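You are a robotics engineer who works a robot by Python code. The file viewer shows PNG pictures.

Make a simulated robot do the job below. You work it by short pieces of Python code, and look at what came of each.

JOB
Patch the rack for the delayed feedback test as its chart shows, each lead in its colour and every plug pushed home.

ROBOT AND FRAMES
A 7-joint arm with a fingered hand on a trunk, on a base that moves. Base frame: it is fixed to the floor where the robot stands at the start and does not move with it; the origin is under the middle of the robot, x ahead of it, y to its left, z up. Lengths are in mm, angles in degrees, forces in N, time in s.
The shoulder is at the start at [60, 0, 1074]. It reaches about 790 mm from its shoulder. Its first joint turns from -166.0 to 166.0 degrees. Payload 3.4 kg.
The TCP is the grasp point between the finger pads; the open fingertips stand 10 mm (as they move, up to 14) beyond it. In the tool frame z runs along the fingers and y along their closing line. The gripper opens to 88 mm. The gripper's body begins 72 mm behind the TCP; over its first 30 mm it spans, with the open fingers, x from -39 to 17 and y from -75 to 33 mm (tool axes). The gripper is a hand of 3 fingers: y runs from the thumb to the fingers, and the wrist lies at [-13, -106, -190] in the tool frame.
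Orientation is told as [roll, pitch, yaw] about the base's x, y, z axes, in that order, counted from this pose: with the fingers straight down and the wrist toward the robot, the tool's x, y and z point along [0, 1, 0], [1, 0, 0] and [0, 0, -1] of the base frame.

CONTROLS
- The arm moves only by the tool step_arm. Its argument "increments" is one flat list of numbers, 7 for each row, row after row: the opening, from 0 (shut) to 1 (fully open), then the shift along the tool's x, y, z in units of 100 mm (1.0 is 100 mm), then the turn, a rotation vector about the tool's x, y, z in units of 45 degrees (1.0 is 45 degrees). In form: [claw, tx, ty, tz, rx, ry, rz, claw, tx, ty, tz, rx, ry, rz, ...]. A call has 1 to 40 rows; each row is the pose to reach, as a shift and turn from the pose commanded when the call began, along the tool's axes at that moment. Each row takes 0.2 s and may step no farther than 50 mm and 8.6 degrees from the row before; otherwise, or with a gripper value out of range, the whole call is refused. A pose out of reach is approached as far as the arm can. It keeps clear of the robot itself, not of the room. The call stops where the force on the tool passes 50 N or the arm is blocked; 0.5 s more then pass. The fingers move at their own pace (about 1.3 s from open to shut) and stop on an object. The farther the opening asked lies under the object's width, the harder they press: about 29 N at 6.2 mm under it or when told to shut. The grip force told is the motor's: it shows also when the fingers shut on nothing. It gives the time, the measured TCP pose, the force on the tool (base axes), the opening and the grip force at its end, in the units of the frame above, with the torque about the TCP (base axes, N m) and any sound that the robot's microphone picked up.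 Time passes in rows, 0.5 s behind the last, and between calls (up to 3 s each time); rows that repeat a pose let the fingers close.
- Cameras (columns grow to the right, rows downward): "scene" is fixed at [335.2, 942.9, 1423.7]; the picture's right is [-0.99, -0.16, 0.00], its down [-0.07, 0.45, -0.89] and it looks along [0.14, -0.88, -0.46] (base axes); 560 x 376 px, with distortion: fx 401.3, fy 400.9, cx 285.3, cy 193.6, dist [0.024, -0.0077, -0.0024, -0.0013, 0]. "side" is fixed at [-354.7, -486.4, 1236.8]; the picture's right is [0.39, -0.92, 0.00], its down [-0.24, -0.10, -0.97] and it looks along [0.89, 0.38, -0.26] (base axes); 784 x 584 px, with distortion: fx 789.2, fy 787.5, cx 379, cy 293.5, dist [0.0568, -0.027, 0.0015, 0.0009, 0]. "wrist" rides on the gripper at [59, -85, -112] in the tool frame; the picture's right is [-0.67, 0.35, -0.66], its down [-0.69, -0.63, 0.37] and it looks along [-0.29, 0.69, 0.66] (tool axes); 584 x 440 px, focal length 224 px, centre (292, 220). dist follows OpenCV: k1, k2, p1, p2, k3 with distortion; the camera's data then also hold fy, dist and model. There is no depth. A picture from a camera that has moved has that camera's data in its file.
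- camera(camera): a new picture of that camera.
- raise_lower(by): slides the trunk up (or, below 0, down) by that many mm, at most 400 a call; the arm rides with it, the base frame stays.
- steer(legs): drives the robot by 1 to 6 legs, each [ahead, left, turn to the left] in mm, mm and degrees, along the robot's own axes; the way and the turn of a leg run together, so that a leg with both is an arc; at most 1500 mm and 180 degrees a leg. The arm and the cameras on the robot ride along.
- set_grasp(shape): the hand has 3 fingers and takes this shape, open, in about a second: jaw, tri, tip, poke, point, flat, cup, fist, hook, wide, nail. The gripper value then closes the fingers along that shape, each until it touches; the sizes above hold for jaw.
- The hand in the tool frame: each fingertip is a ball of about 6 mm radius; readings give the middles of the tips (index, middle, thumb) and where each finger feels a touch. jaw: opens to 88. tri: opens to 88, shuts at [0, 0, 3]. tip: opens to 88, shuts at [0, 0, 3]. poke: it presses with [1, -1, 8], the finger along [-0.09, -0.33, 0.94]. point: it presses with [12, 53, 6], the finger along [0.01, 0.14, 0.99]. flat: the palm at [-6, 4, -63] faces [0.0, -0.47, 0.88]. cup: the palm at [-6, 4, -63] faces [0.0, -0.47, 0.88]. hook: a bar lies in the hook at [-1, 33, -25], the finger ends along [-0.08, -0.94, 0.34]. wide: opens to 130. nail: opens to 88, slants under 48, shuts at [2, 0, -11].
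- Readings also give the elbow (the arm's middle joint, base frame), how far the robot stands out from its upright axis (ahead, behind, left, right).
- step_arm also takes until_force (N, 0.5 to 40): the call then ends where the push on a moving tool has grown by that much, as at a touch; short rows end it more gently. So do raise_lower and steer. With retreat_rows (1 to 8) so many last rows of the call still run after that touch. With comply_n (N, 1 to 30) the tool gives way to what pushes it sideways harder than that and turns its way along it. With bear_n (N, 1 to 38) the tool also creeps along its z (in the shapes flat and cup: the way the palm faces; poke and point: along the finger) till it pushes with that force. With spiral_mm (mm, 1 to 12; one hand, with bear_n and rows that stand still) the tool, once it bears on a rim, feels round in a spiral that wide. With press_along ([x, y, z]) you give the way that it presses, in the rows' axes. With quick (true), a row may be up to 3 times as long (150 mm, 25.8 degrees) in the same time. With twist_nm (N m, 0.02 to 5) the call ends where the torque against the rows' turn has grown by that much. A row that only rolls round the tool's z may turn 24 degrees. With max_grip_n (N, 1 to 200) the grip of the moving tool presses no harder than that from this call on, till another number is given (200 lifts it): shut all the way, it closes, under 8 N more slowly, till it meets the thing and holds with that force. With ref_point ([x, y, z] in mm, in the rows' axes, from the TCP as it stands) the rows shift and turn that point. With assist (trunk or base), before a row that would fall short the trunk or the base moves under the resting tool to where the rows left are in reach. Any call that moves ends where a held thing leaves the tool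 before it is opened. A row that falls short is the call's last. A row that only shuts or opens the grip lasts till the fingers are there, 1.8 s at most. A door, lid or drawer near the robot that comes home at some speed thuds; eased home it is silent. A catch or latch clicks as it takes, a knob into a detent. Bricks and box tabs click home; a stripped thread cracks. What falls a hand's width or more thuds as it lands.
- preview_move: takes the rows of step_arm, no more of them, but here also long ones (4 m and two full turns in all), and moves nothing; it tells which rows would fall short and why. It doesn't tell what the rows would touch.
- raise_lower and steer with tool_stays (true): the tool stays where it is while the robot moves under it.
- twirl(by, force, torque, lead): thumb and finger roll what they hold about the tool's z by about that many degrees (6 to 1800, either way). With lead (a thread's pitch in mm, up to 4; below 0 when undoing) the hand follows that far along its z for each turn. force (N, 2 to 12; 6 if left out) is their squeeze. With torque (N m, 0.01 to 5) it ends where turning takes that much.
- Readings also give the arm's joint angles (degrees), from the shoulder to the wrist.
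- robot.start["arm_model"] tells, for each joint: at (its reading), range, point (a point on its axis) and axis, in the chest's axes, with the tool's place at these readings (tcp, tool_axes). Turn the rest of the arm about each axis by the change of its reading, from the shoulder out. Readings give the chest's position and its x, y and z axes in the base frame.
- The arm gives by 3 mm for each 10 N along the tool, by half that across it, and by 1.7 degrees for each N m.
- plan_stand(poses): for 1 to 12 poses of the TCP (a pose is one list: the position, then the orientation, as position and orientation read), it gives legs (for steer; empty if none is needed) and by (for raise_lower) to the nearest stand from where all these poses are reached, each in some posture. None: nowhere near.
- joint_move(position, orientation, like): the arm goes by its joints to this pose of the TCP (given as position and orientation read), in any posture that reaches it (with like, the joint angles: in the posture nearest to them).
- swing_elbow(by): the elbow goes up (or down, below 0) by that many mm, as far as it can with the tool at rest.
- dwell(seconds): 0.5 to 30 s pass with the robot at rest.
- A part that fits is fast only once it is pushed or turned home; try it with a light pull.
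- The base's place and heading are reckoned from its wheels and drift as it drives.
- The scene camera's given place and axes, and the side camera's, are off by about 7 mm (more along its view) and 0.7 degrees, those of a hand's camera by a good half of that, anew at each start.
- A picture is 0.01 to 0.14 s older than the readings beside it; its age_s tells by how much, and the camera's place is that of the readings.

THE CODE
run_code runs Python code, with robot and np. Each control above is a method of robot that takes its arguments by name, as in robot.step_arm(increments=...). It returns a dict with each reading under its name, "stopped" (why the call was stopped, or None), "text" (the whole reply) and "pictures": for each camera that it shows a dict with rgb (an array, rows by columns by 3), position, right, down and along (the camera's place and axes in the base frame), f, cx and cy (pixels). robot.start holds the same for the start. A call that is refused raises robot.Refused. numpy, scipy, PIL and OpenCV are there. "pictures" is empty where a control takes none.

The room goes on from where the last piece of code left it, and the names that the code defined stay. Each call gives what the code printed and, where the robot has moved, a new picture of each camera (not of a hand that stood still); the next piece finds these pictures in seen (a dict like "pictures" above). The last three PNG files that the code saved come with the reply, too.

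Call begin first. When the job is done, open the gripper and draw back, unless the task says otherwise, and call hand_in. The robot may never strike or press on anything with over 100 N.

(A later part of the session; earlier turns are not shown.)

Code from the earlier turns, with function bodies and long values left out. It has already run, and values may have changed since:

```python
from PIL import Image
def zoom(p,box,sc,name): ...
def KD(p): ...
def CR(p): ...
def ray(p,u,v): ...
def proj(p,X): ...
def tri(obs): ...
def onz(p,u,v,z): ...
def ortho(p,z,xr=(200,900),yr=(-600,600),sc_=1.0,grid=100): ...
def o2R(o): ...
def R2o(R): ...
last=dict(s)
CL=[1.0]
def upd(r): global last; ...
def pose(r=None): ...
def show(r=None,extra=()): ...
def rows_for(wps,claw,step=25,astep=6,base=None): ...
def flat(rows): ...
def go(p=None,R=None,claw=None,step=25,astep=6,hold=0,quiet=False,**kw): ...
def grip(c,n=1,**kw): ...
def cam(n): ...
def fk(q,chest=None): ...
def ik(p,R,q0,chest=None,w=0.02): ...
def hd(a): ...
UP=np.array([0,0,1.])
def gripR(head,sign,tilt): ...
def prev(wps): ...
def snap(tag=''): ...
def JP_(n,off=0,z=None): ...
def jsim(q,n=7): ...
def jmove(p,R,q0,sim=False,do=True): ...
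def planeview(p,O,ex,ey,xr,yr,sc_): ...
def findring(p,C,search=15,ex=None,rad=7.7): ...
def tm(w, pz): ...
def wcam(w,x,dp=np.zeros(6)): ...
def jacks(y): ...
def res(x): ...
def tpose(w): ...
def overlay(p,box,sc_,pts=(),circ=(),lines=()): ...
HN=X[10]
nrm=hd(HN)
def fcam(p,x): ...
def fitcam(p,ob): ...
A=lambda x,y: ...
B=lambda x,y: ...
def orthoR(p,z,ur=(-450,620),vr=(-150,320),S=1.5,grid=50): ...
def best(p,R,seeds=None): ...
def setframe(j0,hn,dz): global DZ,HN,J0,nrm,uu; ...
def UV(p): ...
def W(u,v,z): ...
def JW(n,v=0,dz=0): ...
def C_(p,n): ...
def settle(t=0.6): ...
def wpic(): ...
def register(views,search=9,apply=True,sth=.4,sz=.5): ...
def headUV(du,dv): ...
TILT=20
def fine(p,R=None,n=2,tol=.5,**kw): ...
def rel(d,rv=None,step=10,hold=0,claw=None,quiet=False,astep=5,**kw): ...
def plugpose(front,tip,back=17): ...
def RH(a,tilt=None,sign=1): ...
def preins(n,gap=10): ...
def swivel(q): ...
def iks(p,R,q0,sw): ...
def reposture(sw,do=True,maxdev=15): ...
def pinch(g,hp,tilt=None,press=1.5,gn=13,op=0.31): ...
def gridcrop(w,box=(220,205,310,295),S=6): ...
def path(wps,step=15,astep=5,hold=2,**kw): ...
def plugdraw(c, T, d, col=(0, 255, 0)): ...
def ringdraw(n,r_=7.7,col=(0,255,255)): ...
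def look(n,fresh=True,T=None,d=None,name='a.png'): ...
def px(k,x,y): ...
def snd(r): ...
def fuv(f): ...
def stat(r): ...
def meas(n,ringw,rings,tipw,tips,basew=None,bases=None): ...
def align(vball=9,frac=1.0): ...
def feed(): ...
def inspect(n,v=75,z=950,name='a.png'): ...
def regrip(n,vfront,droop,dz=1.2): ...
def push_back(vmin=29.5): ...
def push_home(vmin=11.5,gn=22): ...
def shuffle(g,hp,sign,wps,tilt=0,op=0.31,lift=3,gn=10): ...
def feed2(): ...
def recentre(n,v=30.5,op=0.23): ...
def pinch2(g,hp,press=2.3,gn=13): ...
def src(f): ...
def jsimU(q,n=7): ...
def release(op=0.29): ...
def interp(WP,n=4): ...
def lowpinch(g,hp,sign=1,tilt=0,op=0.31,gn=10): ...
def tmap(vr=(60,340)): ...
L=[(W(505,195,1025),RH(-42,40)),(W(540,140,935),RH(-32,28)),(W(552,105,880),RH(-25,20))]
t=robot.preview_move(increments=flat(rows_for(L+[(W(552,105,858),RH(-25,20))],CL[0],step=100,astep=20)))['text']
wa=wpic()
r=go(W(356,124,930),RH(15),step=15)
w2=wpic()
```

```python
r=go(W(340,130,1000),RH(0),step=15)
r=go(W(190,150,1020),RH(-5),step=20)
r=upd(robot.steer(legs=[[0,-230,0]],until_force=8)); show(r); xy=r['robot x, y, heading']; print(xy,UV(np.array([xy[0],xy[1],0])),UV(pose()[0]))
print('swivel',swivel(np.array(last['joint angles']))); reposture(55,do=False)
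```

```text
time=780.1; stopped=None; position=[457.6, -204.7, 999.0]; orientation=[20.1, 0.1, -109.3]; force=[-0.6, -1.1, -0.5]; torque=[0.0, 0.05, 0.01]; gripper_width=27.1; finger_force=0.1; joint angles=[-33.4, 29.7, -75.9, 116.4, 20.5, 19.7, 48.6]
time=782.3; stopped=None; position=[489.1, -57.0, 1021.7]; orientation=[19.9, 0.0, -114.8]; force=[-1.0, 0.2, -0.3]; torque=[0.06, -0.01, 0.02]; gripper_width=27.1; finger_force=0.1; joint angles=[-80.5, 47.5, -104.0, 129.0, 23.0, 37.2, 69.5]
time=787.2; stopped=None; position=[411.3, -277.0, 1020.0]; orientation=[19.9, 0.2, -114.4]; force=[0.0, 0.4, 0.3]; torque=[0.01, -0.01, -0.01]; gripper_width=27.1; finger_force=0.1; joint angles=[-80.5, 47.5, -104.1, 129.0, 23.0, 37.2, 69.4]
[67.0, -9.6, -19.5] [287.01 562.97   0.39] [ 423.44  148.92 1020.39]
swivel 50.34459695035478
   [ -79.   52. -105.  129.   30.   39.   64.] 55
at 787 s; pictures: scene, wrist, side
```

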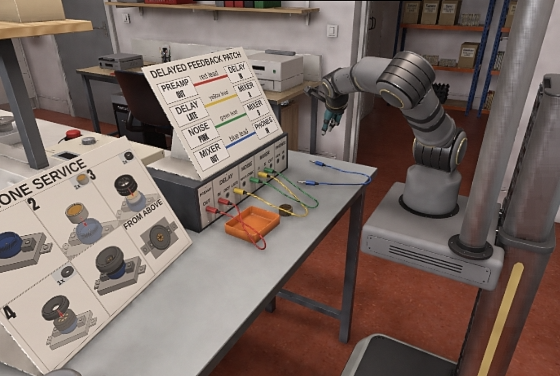

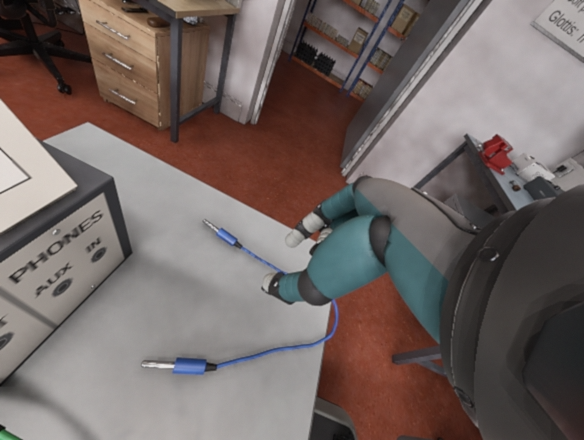

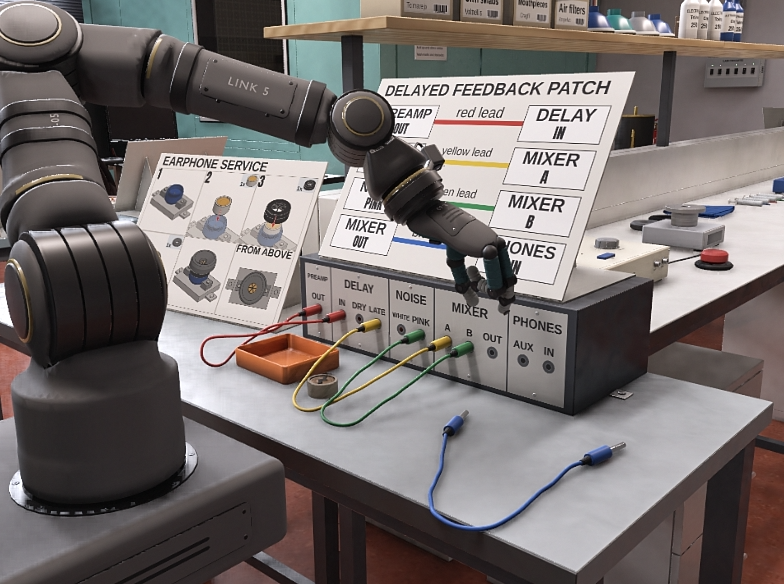

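```python
r=go(W(345,95,950),RH(5),step=15); settle(); wa=wpic()
r=go(W(360,130,930),RH(15),step=15); settle(); w2=wpic()
register([(wa,['M_OUT','AUX','P_IN']),(w2,['M_OUT','AUX','P_IN'])],search=8)
Image.fromarray(overlay(w2,(0,80,300,306),3,lines=ringdraw('M_OUT')+ringdraw('AUX')+ringdraw('P_IN')+ringdraw('B')+ringdraw('A'))).save('b.png')
Image.fromarray(orthoR(w2,858,(300,420),(60,170),8,10)).save('a.png'); print(swivel(np.array(last['joint angles'])))
```

```text
time=790.2; stopped=None; position=[490.6, -222.6, 949.5]; orientation=[20.0, -0.1, -104.5]; force=[0.2, 0.3, -0.1]; torque=[-0.01, 0.01, 0.02]; gripper_width=27.1; finger_force=0.1; joint angles=[-77.0, 51.9, -84.1, 124.6, 29.5, 29.5, 74.6]
time=791.8; stopped=None; position=[448.5, -222.4, 929.7]; orientation=[20.1, -0.3, -94.5]; force=[-0.5, 0.6, 0.1]; torque=[0.0, 0.02, 0.04]; gripper_width=27.1; finger_force=0.1; joint angles=[-80.4, 39.6, -84.8, 138.5, 27.4, 11.8, 62.9]
  M_OUT 1.7 -0.7 0.28;  AUX 1.2 -1.3 0.26;  P_IN 0.7 -1.6 0.24;  M_OUT 2.7 -0.5 0.32;  AUX 2.7 -0.7 0.32;  P_IN 2.6 -0.9 0.29;
 shift u,v,z,deg 2.713438302168474 -0.8012762505924133 -0.25940746242445584 0.1729042185499296 rms px 0.40282558549634095

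 shift u,v,z,deg 0.011246131239674224 -0.022419164268007694 -0.013637231372924845 0.00922335398673746 rms px 0.4033810040270136
39.72479634840635
at 792 s; pictures: scene, wrist, side, b.png, a.png
```

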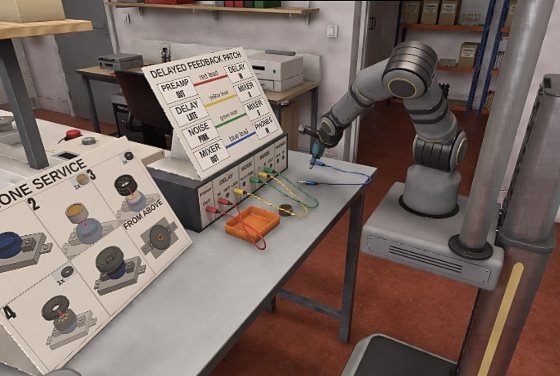

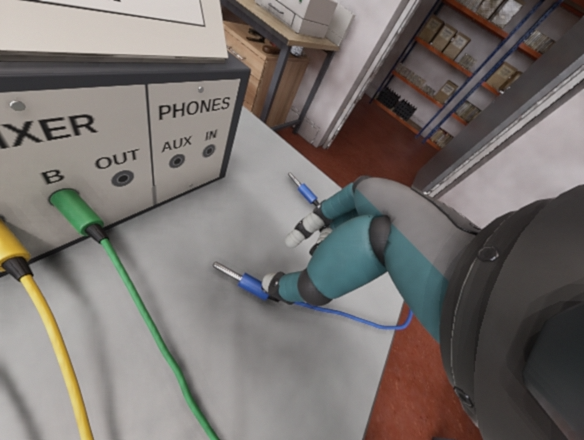

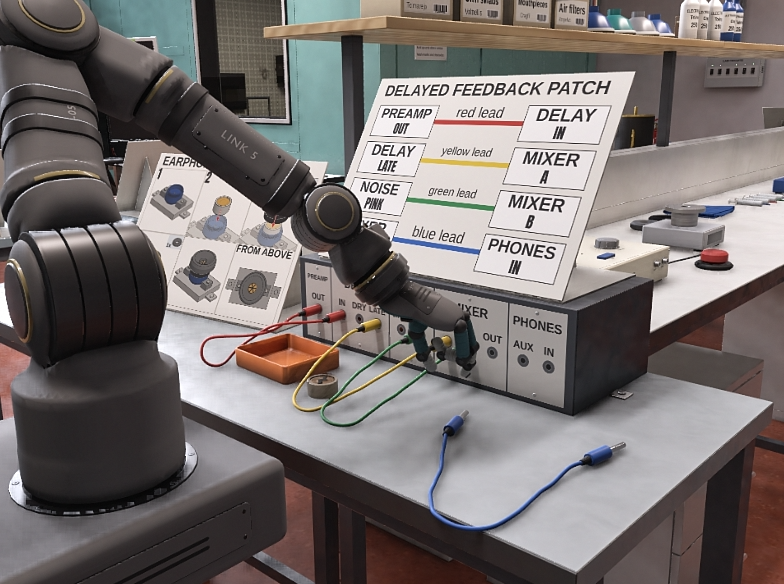

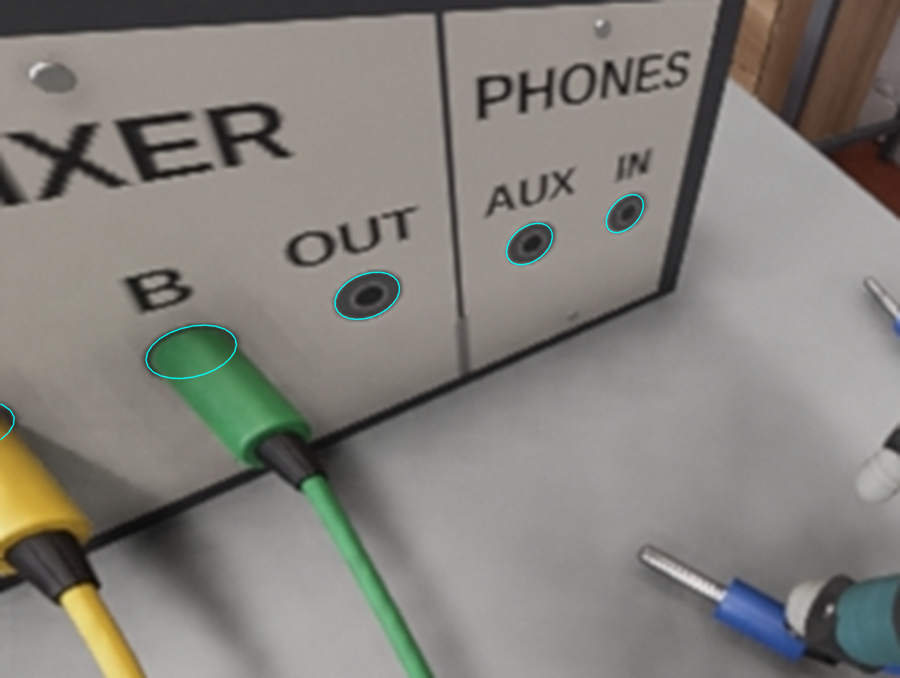

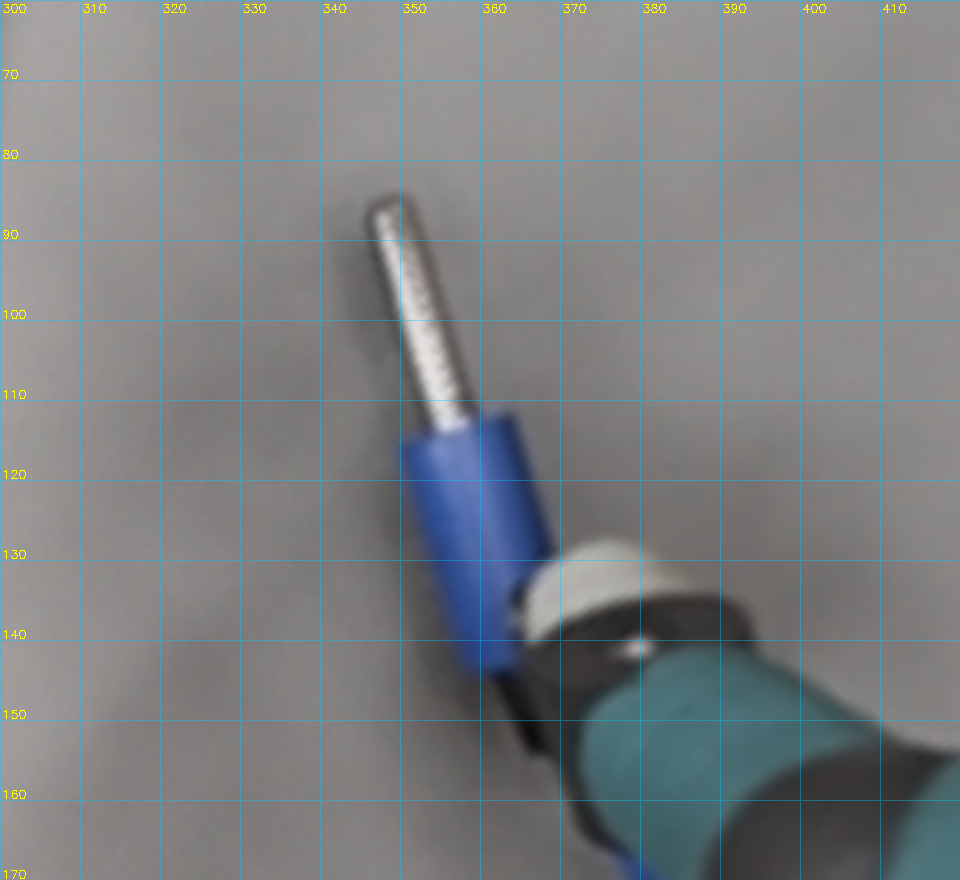

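```python
r=go(W(360,130,960),RH(15),step=15)
reposture(62)
g,hp=plugpose((356.8,113.2),(348.2,84.2),back=18.5); print(g,hp-HN)
q=np.array(last['joint angles'])
for p_,R_ in [(W(*g,895),gripR(hp,1,TILT)),(W(*g,858),gripR(hp,1,TILT)),(W(345,110,900),RH(8)),preins('M_OUT',14),(JW('M_OUT',16),RH(0))]:
    q,e=ik(p_,R_,q); print(q.round(0),round(e,1))
prev([(W(*g,858),gripR(hp,1,TILT)),(W(345,110,900),RH(8)),preins('M_OUT',14)])
```

```text
time=793.3; stopped=None; position=[450.3, -227.7, 959.6]; orientation=[20.1, 0.2, -94.6]; force=[-0.7, 0.2, 0.0]; torque=[-0.02, -0.02, -0.04]; gripper_width=27.1; finger_force=0.0; joint angles=[-84.8, 38.6, -93.1, 136.6, 25.0, 17.6, 61.1]
   [-82.  61. -96. 137.  66.  32.  29.] 62
time=794.5; stopped=None; position=[450.3, -227.9, 959.6]; orientation=[19.8, 0.0, -94.6]; force=[0.3, 0.1, 0.4]; torque=[0.0, 0.02, 0.0]; gripper_width=27.1; finger_force=0.1; joint angles=[-82.7, 58.8, -95.9, 136.6, 64.3, 30.3, 30.3]
swivel 60.19913643439966 [  65.92  440.32 1218.36]
[362.06 130.94] 16.517814252959614
[-76.  58. -81. 139.  88.  20.  12.] 0.0
[-72.  66. -74. 138. 106.  22.   3.] 0.0
[-79.  80. -86. 131.  78.  39.  41.] 0.0
[-73.  88. -89. 114.  68.  51.  63.] 0.0
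[-65.  89. -90. 102.  66.  54.  67.] 0.0
every row is in reach
fingertips at the last pose, as now bent (base frame): [[521.0, -237.0, 904.0], [508.0, -208.0, 943.0], [534.0, -199.0, 905.0]]
at 795 s; pictures: scene, wrist, side
```

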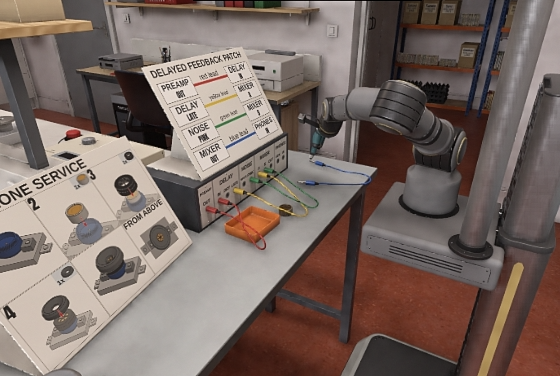

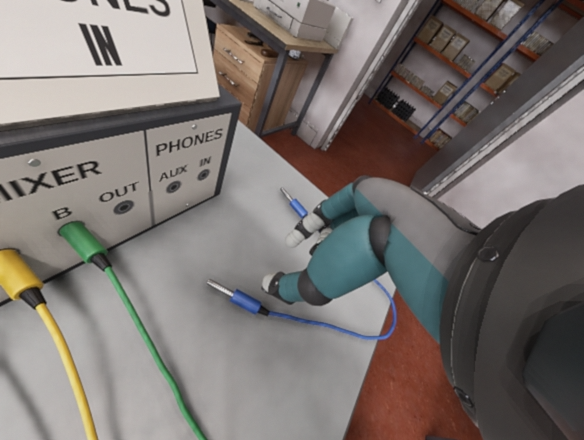

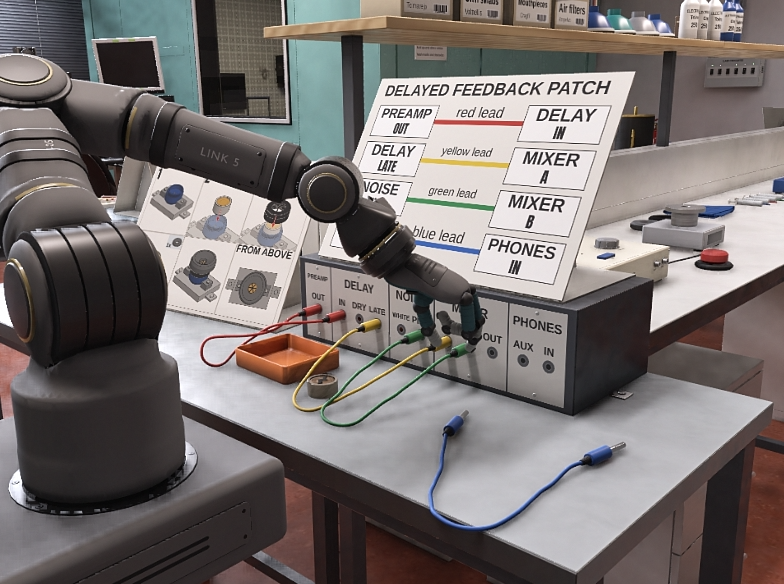

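```python
r=go(W(*g,895),gripR(hp,1,TILT),step=10,claw=0.31)
if pinch2(g,hp):
    path([(W(350,112,900),RH(10)),(W(332,80,908),RH(3)),preins('M_OUT',14)],step=9,astep=3,hold=3)
    look('M_OUT')
```

```text
time=796.5; stopped=None; position=[448.5, -227.7, 893.4]; orientation=[20.5, -0.1, -93.1]; force=[-0.8, -0.8, -0.2]; torque=[-0.06, 0.0, 0.02]; gripper_width=27.1; finger_force=0.0; joint angles=[-72.9, 48.7, -77.2, 138.8, 81.3, 11.7, 14.5]
time=800.5; stopped=stopped in row 11: the force on the tool changed by as much as was asked; the commanded pose now lies on the row's line, as far along as the tool got; position=[449.8, -229.6, 861.0]; orientation=[19.8, 0.4, -92.6]; force=[-0.4, 0.4, 0.9]; torque=[0.03, 0.02, 0.01]; gripper_width=27.1; finger_force=0.1; joint angles=[-67.4, 54.3, -69.8, 137.6, 106.9, 13.0, -6.5]
   uvz [362.74 129.37 861.66]
touch [[-4.1, 21.2, 9.2], None, None] aim [362.06 130.94]
pressed [-0.19, 0.47, 5.66] [[-3.8, 21.1, 9.2], None, [-4.0, -22.6, 10.4]] [364.24 132.13 861.16]
time=803.2; stopped=None; position=[449.2, -230.5, 859.8]; orientation=[19.8, 0.4, -92.7]; force=[0.3, 0.7, 1.8]; torque=[-0.01, 0.01, 0.01]; gripper_width=17.2; finger_force=5.9; joint angles=[-67.5, 54.6, -69.7, 137.7, 107.4, 13.2, -6.7]; fingertips=[[2.0, 11.1, 1.6], [-6.8, -1.1, -48.5], [1.0, -10.8, 1.5]]; touch=[[0.7, 8.0, 3.4], None, [1.0, -7.5, 3.9]]
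[363.79 129.64 860.46]
at 803 s; pictures: scene, wrist, side
```

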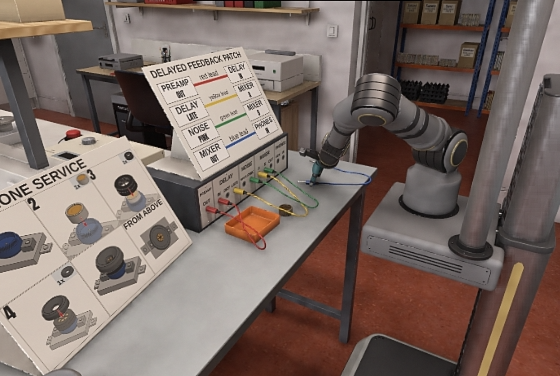

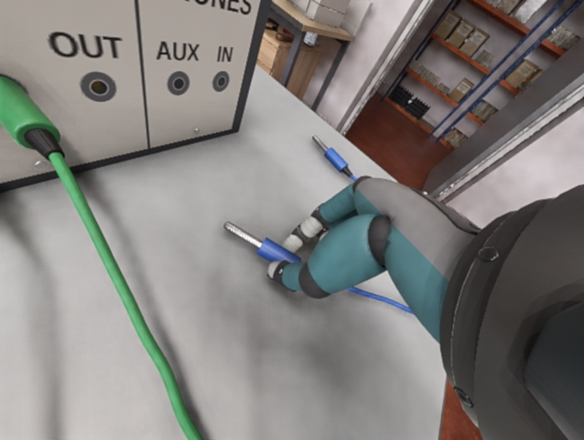

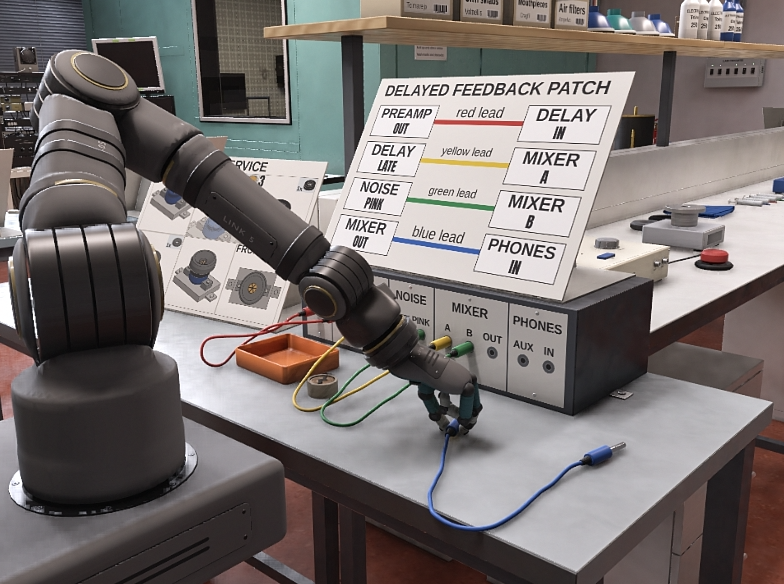

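```python
r=grip(0.0,3,max_grip_n=13); show(r,['fingertips','touch']); print(UV(pose()[0]))
if r['gripper_width']>5:
    r=rel(UP*10,step=4,hold=2,quiet=True); show(r,['fingertips','touch'])
```

```text
time=804.1; stopped=None; position=[449.2, -230.7, 859.9]; orientation=[19.8, 0.4, -92.7]; force=[-0.4, 0.2, 1.2]; torque=[0.0, -0.01, 0.0]; gripper_width=16.0; finger_force=6.0; joint angles=[-67.5, 54.6, -69.8, 137.7, 107.5, 13.2, -6.7]; fingertips=[[-0.1, 12.6, 1.8], [-6.8, -1.1, -48.5], [1.0, -10.8, 1.5]]; touch=[[0.1, 8.4, 3.1], None, [0.1, -7.4, 3.1]]
[363.97 129.57 860.56]
time=805.2; stopped=None; position=[448.6, -230.1, 869.2]; orientation=[19.8, 0.4, -92.7]; force=[0.7, 0.3, 0.3]; torque=[0.02, -0.01, 0.0]; gripper_width=15.5; finger_force=5.9; joint angles=[-67.5, 50.4, -70.5, 137.9, 101.7, 10.5, -4.2]; fingertips=[[0.5, 10.6, 3.1], [-6.8, -1.1, -48.5], [1.0, -10.8, 1.5]]; touch=[[-0.8, 6.9, 2.3], None, [1.4, -5.8, 2.6]]
at 805 s; pictures: scene, wrist, side
```

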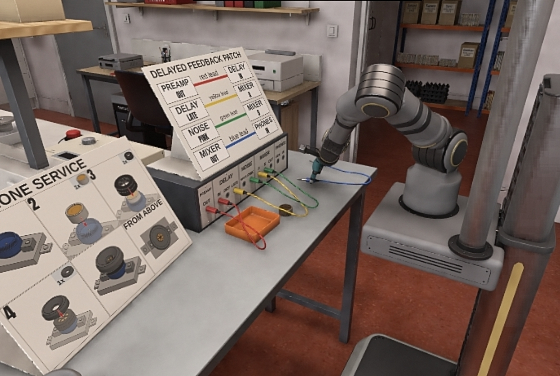

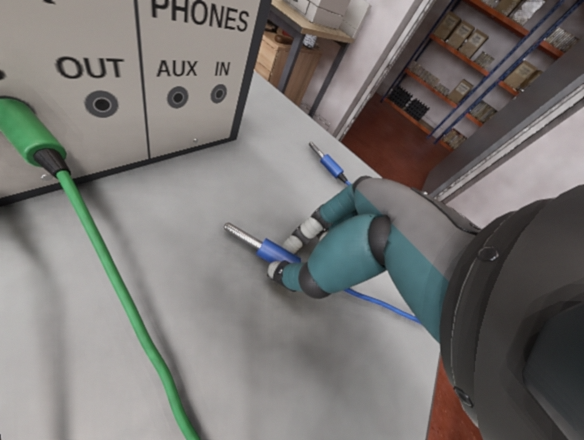

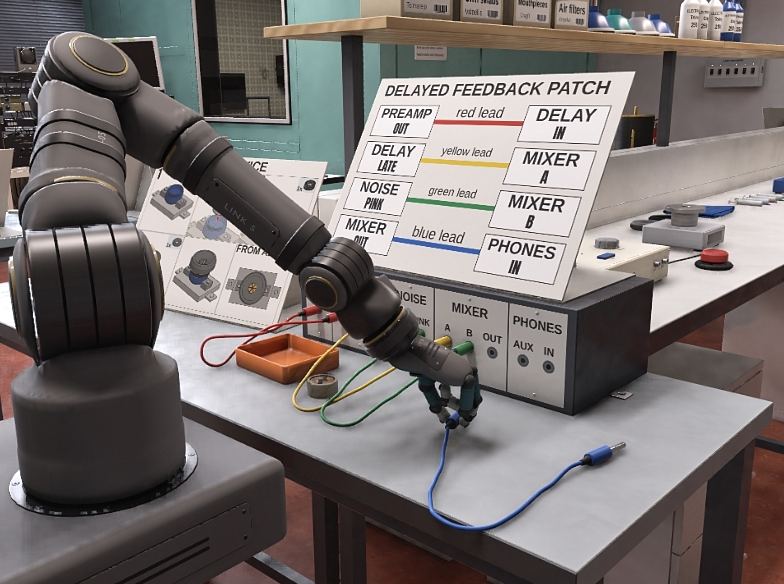

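```python
r=path([(W(352,112,900),RH(10)),(W(334,80,908),RH(3)),preins('M_OUT',14)],step=7,astep=2.5,hold=3); print(r.get('touch'))
look('M_OUT')
```

```text
time=808.9; stopped=None; position=[525.6, -217.3, 908.0]; orientation=[20.1, -0.2, -109.1]; force=[-0.5, -0.3, 0.4]; torque=[0.0, 0.01, 0.0]; gripper_width=15.4; finger_force=5.8; joint angles=[-72.3, 78.0, -84.3, 114.4, 57.8, 43.6, 67.6]
   uvz [325.94  61.97 908.66]
[[-0.2, 6.8, 3.5], None, [1.2, -5.9, 2.7]]
drawn tip rel. jack u,v,z [-0.28 14.41 -0.65] yaw 0.3524856973887725 pitch 0.07531051764216055
at 809 s; pictures: scene, wrist, side, a.png
```

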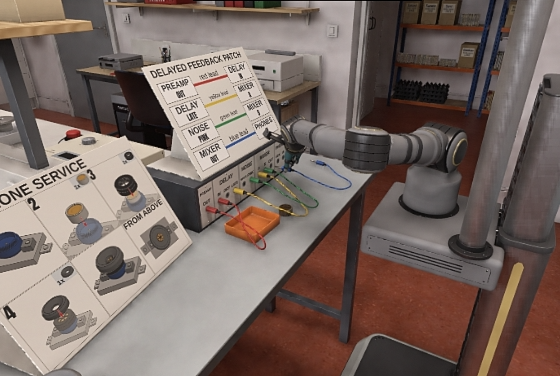

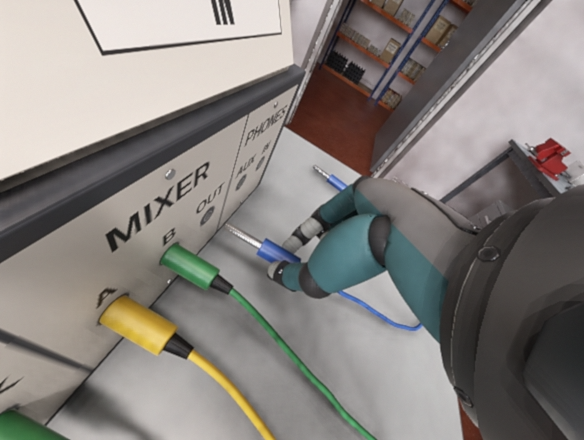

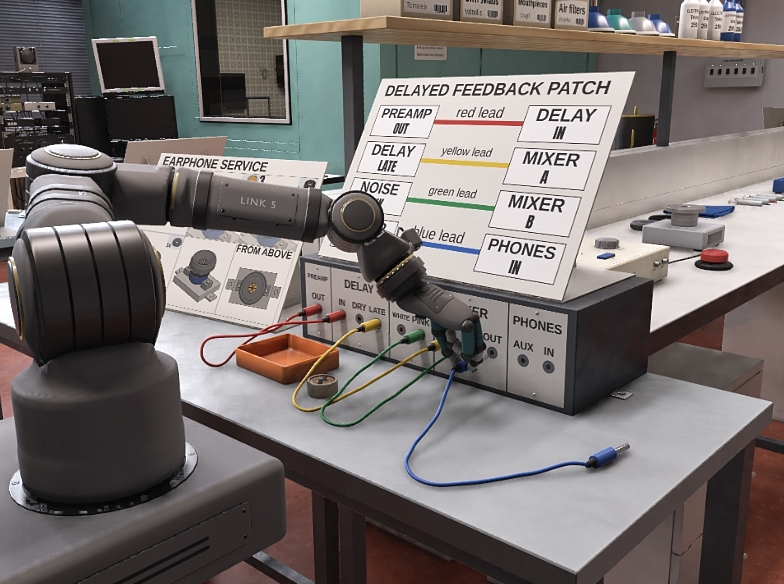

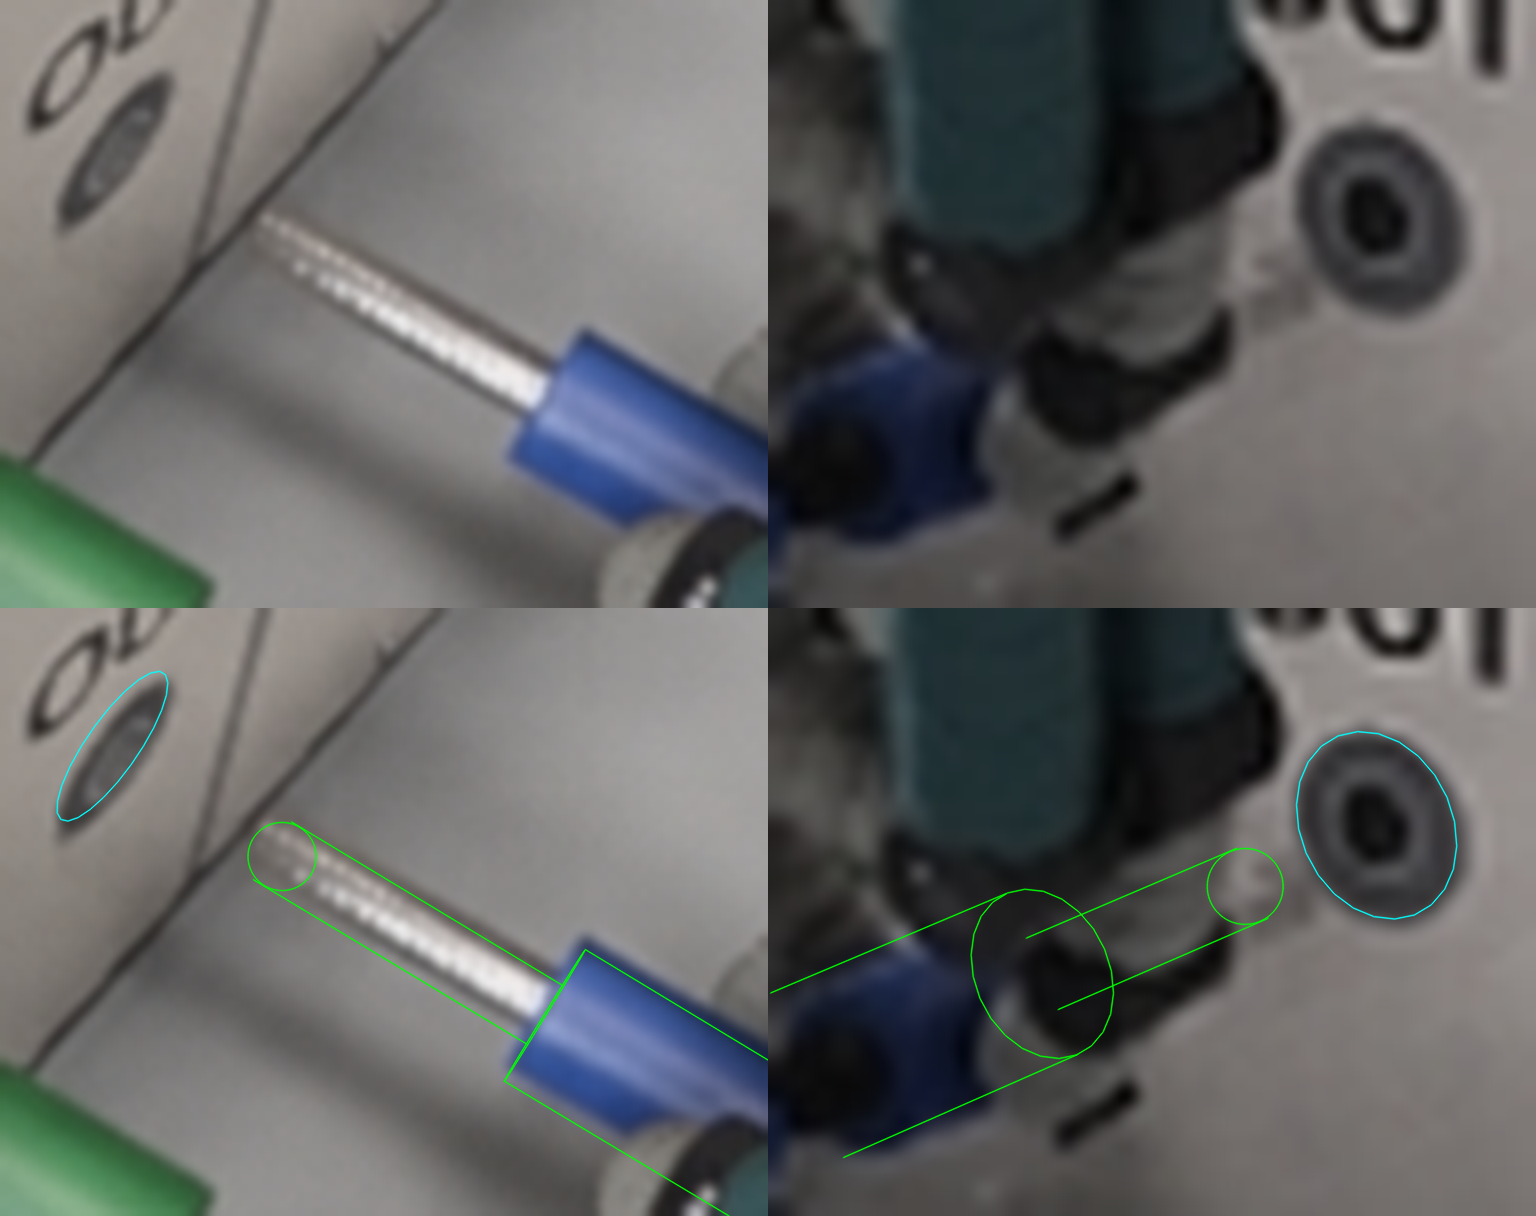

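```python
meas('M_OUT',(114,152),(1381,220),(278,236),(1280,283)); align(); print(feed2()); look('M_OUT')
```

```text
tip ball rel [ 1.67 15.77 -0.67] [0.23 0.23]
time=812.7; stopped=stopped in row 12: the force on the tool changed by as much as was asked; the commanded pose now lies on the row's line, as far along as the tool got; position=[551.6, -224.8, 908.6]; orientation=[20.1, -0.2, -109.1]; force=[0.0, -0.1, -0.1]; torque=[0.0, 0.0, 0.01]; gripper_width=14.0; finger_force=10.5; joint angles=[-67.9, 79.1, -84.0, 107.6, 56.5, 45.5, 69.9]
   uvz [324.37  34.95 909.26]
first stop [324.37  34.95 909.26] [[1.2, 6.5, 2.8], None, [-0.2, -6.0, 3.3]]
[325.01  33.77 910.26] F [-0.   5.1  1. ] 12.6 12.6 []
       [[-0.2, 6.8, 4.3], None, [-0.7, -5.8, 2.2]]
[323.56  29.94 909.36] F [ 0.2  3.2 -0.5] 12.7 13.4 []
       [[-0.5, 8.4, 2.9], None, [0.2, -6.4, 2.1]]
[324.22  27.9  908.16] F [-0.6  6.6 -0.5] 12.7 12.9 []
       [[0.1, 8.2, 3.5], None, [-0.3, -5.0, 1.5]]
True
drawn tip rel. jack u,v,z [ -2.26 -19.37   1.56] yaw 0.23425915208442952 pitch 0.015747549384748746
at 816 s; pictures: scene, wrist, side, a.png
```

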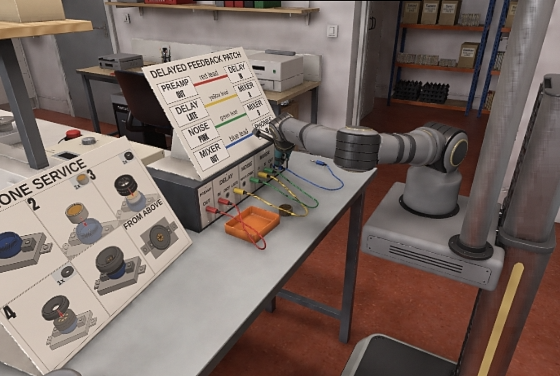

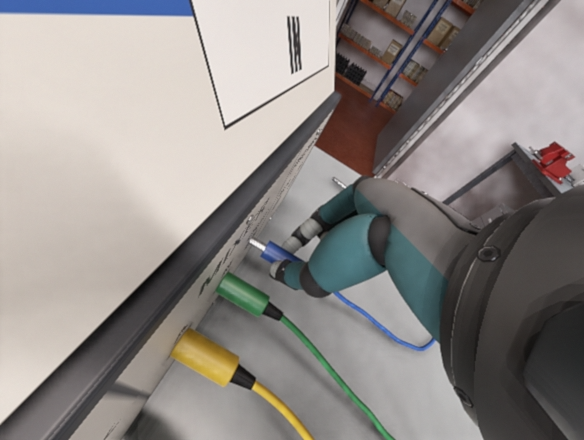

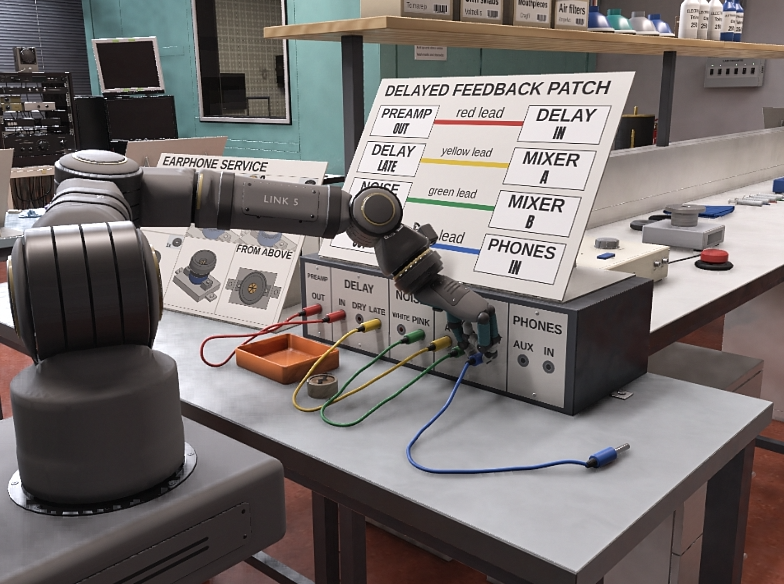

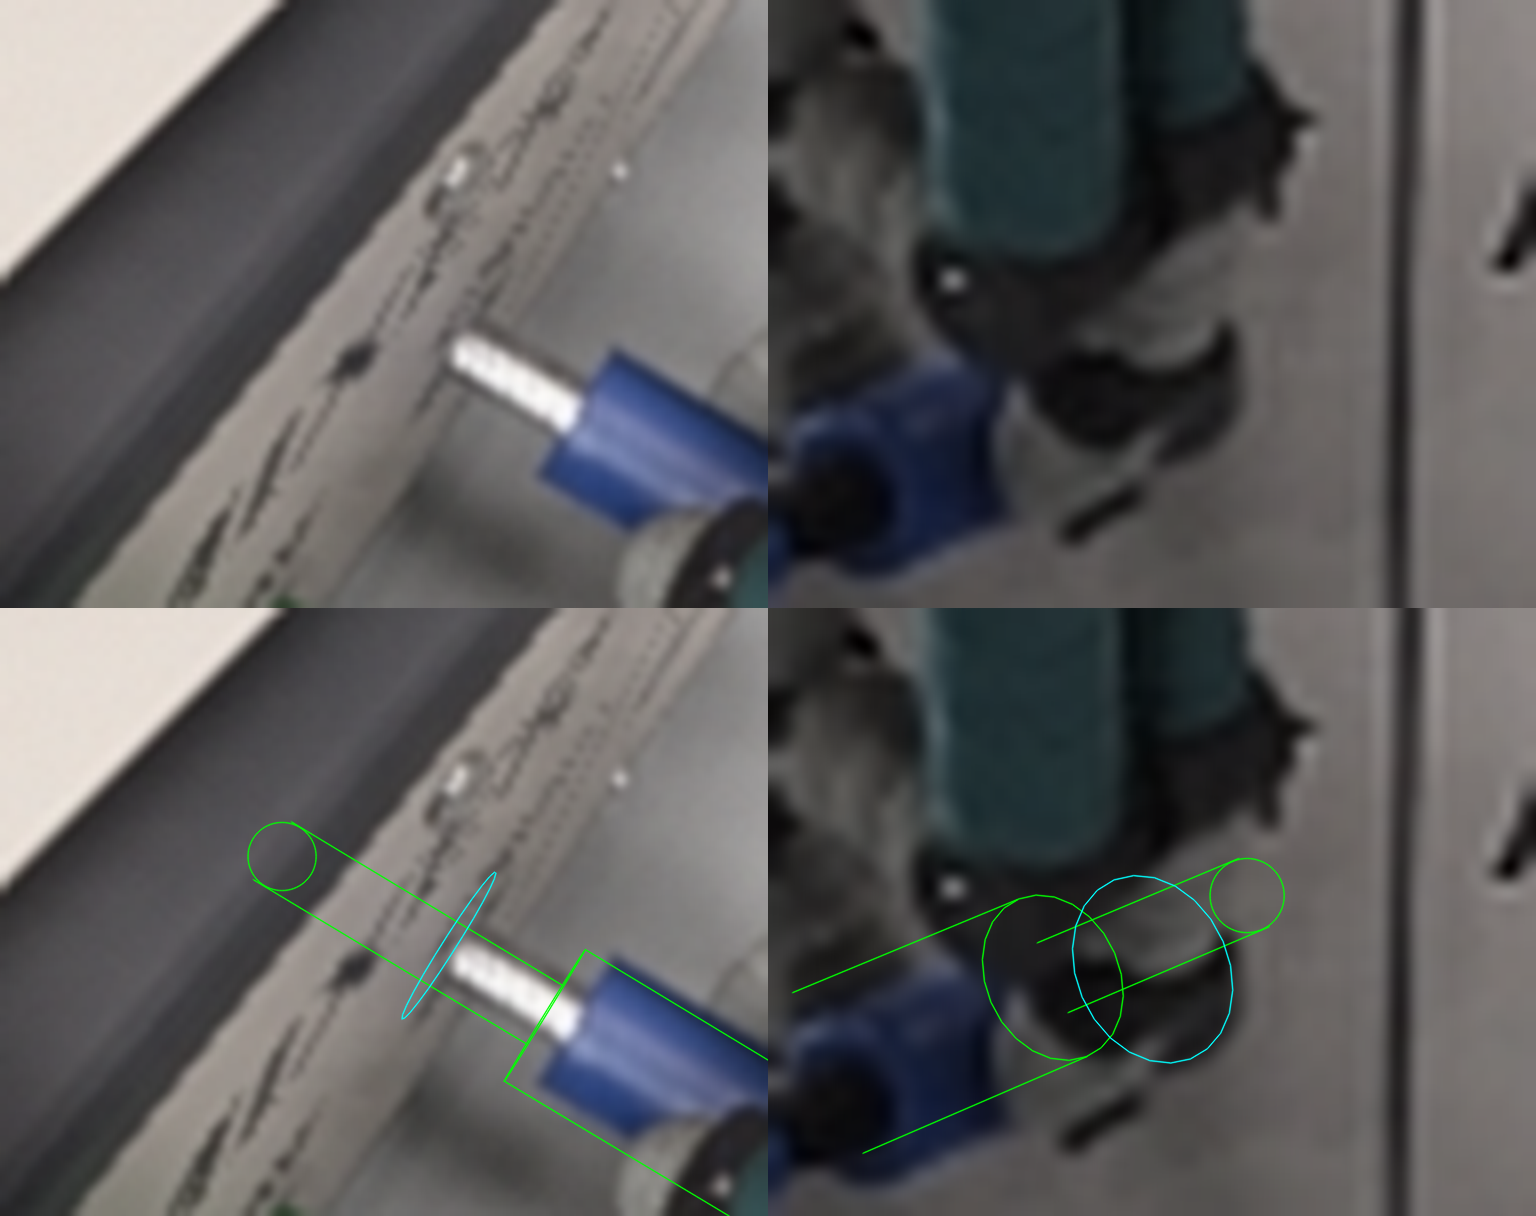

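```python
ok=recentre('M_OUT',v=31.5,op=0.23)
if ok and push_home():
    release(0.25); w5=inspect('M_OUT')
else:
    look('M_OUT',T=JW('M_OUT',-30),d=nrm)
```

```text
err [-0.2 -1.2  1. ]
err [-1.5  1.1 -1.1]
[326.51  30.49 910.06] F [-1.9  0.3  0.1] 8.9 13.4 []
[[-0.5, 6.6, 3.4], None, [-0.3, -6.9, 2.5]] [[0.4, 9.6, 2.6], [-6.9, -1.6, -49.2], [0.1, -11.7, 2.9]]
[326.72  29.89 910.16] F [-3.6  6.3  1.8] 7.6 21.5 []
       [[1.3, 5.7, 2.1], None, [-1.6, -6.6, 2.4]]
[326.58  28.88 909.06] F [-3.2  9.9  0.3] 7.6 22.3 []
       [[1.5, 5.9, 2.9], None, [-1.0, -6.9, 3.2]]
[325.8   26.07 912.26] F [-4.7 14.8  2.7] 7.6 22.4 []
       [[0.1, 6.4, 3.9], None, [-3.2, -6.2, 3.0]]
[325.99  22.4  911.06] F [-4.8 15.2  5.8] 7.8 22.5 []
       [[1.1, 5.3, 2.8], None, [-5.0, -6.3, 2.3]]
snapped False [0.06, 0.01, -0.09]
drawn tip rel. jack u,v,z [  0. -30.   0.] yaw 1.8416124838048374e-15 pitch 0.0
at 827 s; pictures: scene, wrist, side, a.png
```

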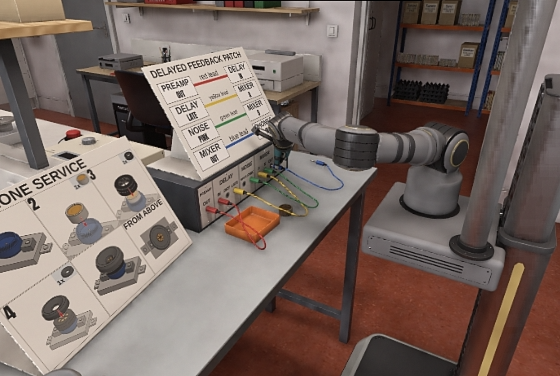

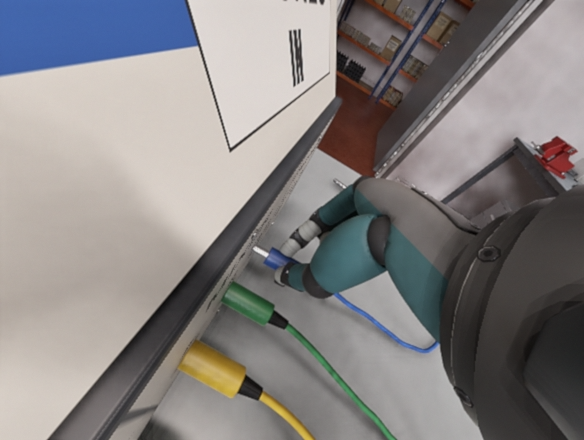

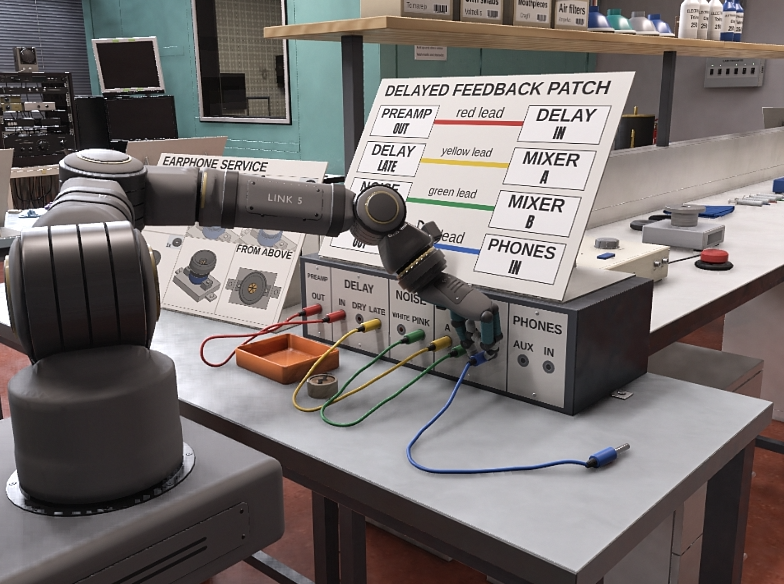

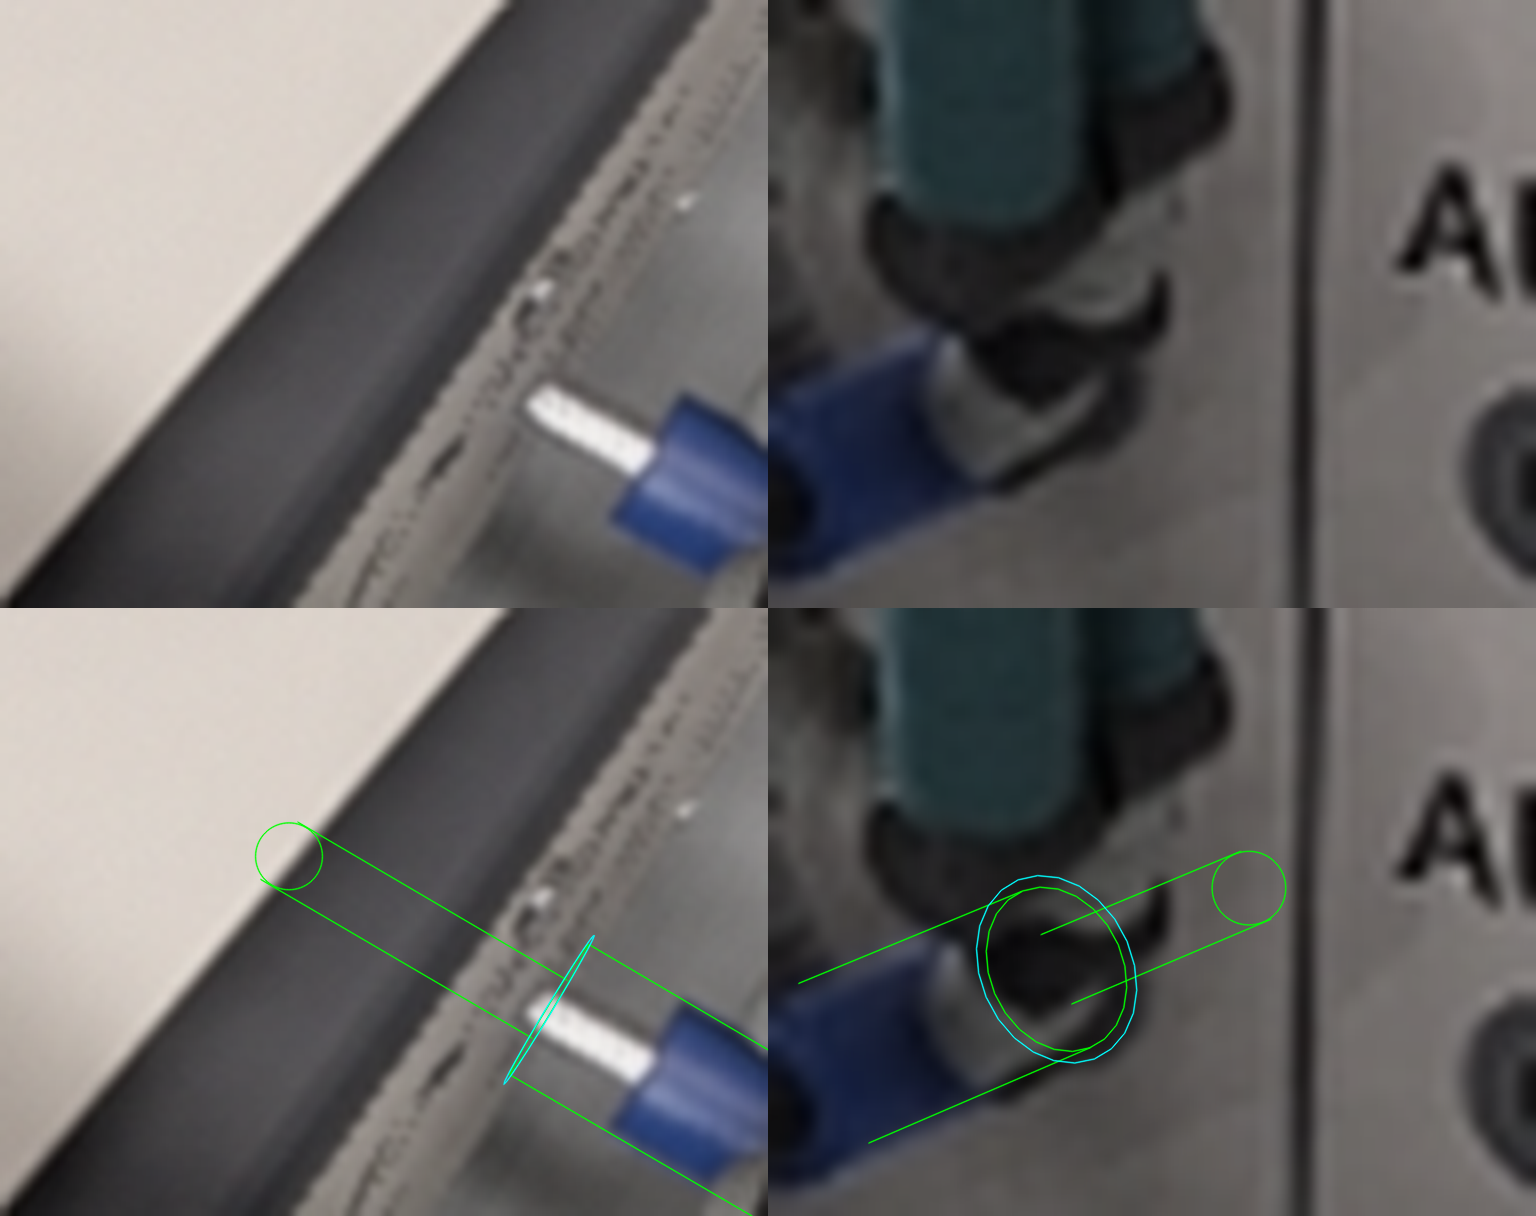

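```python
for i in range(3):
    F=fuv(last.get('mean force') or last['force'])
    if F[1]<2.5: break
    stat(rel(-nrm*min(5,F[1]/2.6),step=2.5,hold=2,quiet=True))
grip(0.0,1,max_grip_n=6); stat(grip(0.23,2))
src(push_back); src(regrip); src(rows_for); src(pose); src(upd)
```

```text
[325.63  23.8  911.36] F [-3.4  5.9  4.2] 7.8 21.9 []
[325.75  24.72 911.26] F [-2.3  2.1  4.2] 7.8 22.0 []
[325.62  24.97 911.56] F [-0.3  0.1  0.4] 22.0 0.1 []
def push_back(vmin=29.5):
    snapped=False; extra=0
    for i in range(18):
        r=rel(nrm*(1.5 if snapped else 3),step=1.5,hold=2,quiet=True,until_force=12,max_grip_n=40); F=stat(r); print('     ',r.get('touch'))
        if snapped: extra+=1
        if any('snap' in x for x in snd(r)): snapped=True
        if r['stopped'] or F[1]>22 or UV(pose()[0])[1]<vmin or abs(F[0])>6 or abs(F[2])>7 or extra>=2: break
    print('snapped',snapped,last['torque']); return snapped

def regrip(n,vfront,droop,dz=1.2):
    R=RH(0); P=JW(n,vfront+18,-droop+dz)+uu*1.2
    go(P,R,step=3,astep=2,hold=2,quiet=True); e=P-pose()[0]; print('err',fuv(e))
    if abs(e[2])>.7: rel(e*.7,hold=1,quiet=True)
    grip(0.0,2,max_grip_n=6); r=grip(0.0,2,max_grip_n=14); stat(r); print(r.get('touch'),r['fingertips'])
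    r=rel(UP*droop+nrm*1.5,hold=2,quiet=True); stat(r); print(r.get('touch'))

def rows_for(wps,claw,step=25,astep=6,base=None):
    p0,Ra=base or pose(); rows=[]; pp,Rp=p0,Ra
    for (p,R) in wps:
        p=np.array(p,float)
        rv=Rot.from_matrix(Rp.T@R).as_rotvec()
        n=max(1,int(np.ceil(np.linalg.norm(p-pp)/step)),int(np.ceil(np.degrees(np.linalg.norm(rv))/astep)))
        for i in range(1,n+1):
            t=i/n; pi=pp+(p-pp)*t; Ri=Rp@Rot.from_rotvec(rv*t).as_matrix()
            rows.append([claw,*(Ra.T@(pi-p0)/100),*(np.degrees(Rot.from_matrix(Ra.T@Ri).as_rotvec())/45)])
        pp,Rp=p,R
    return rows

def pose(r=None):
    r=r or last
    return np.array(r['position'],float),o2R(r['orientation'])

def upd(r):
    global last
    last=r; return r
at 832 s; pictures: scene, wrist, side
```

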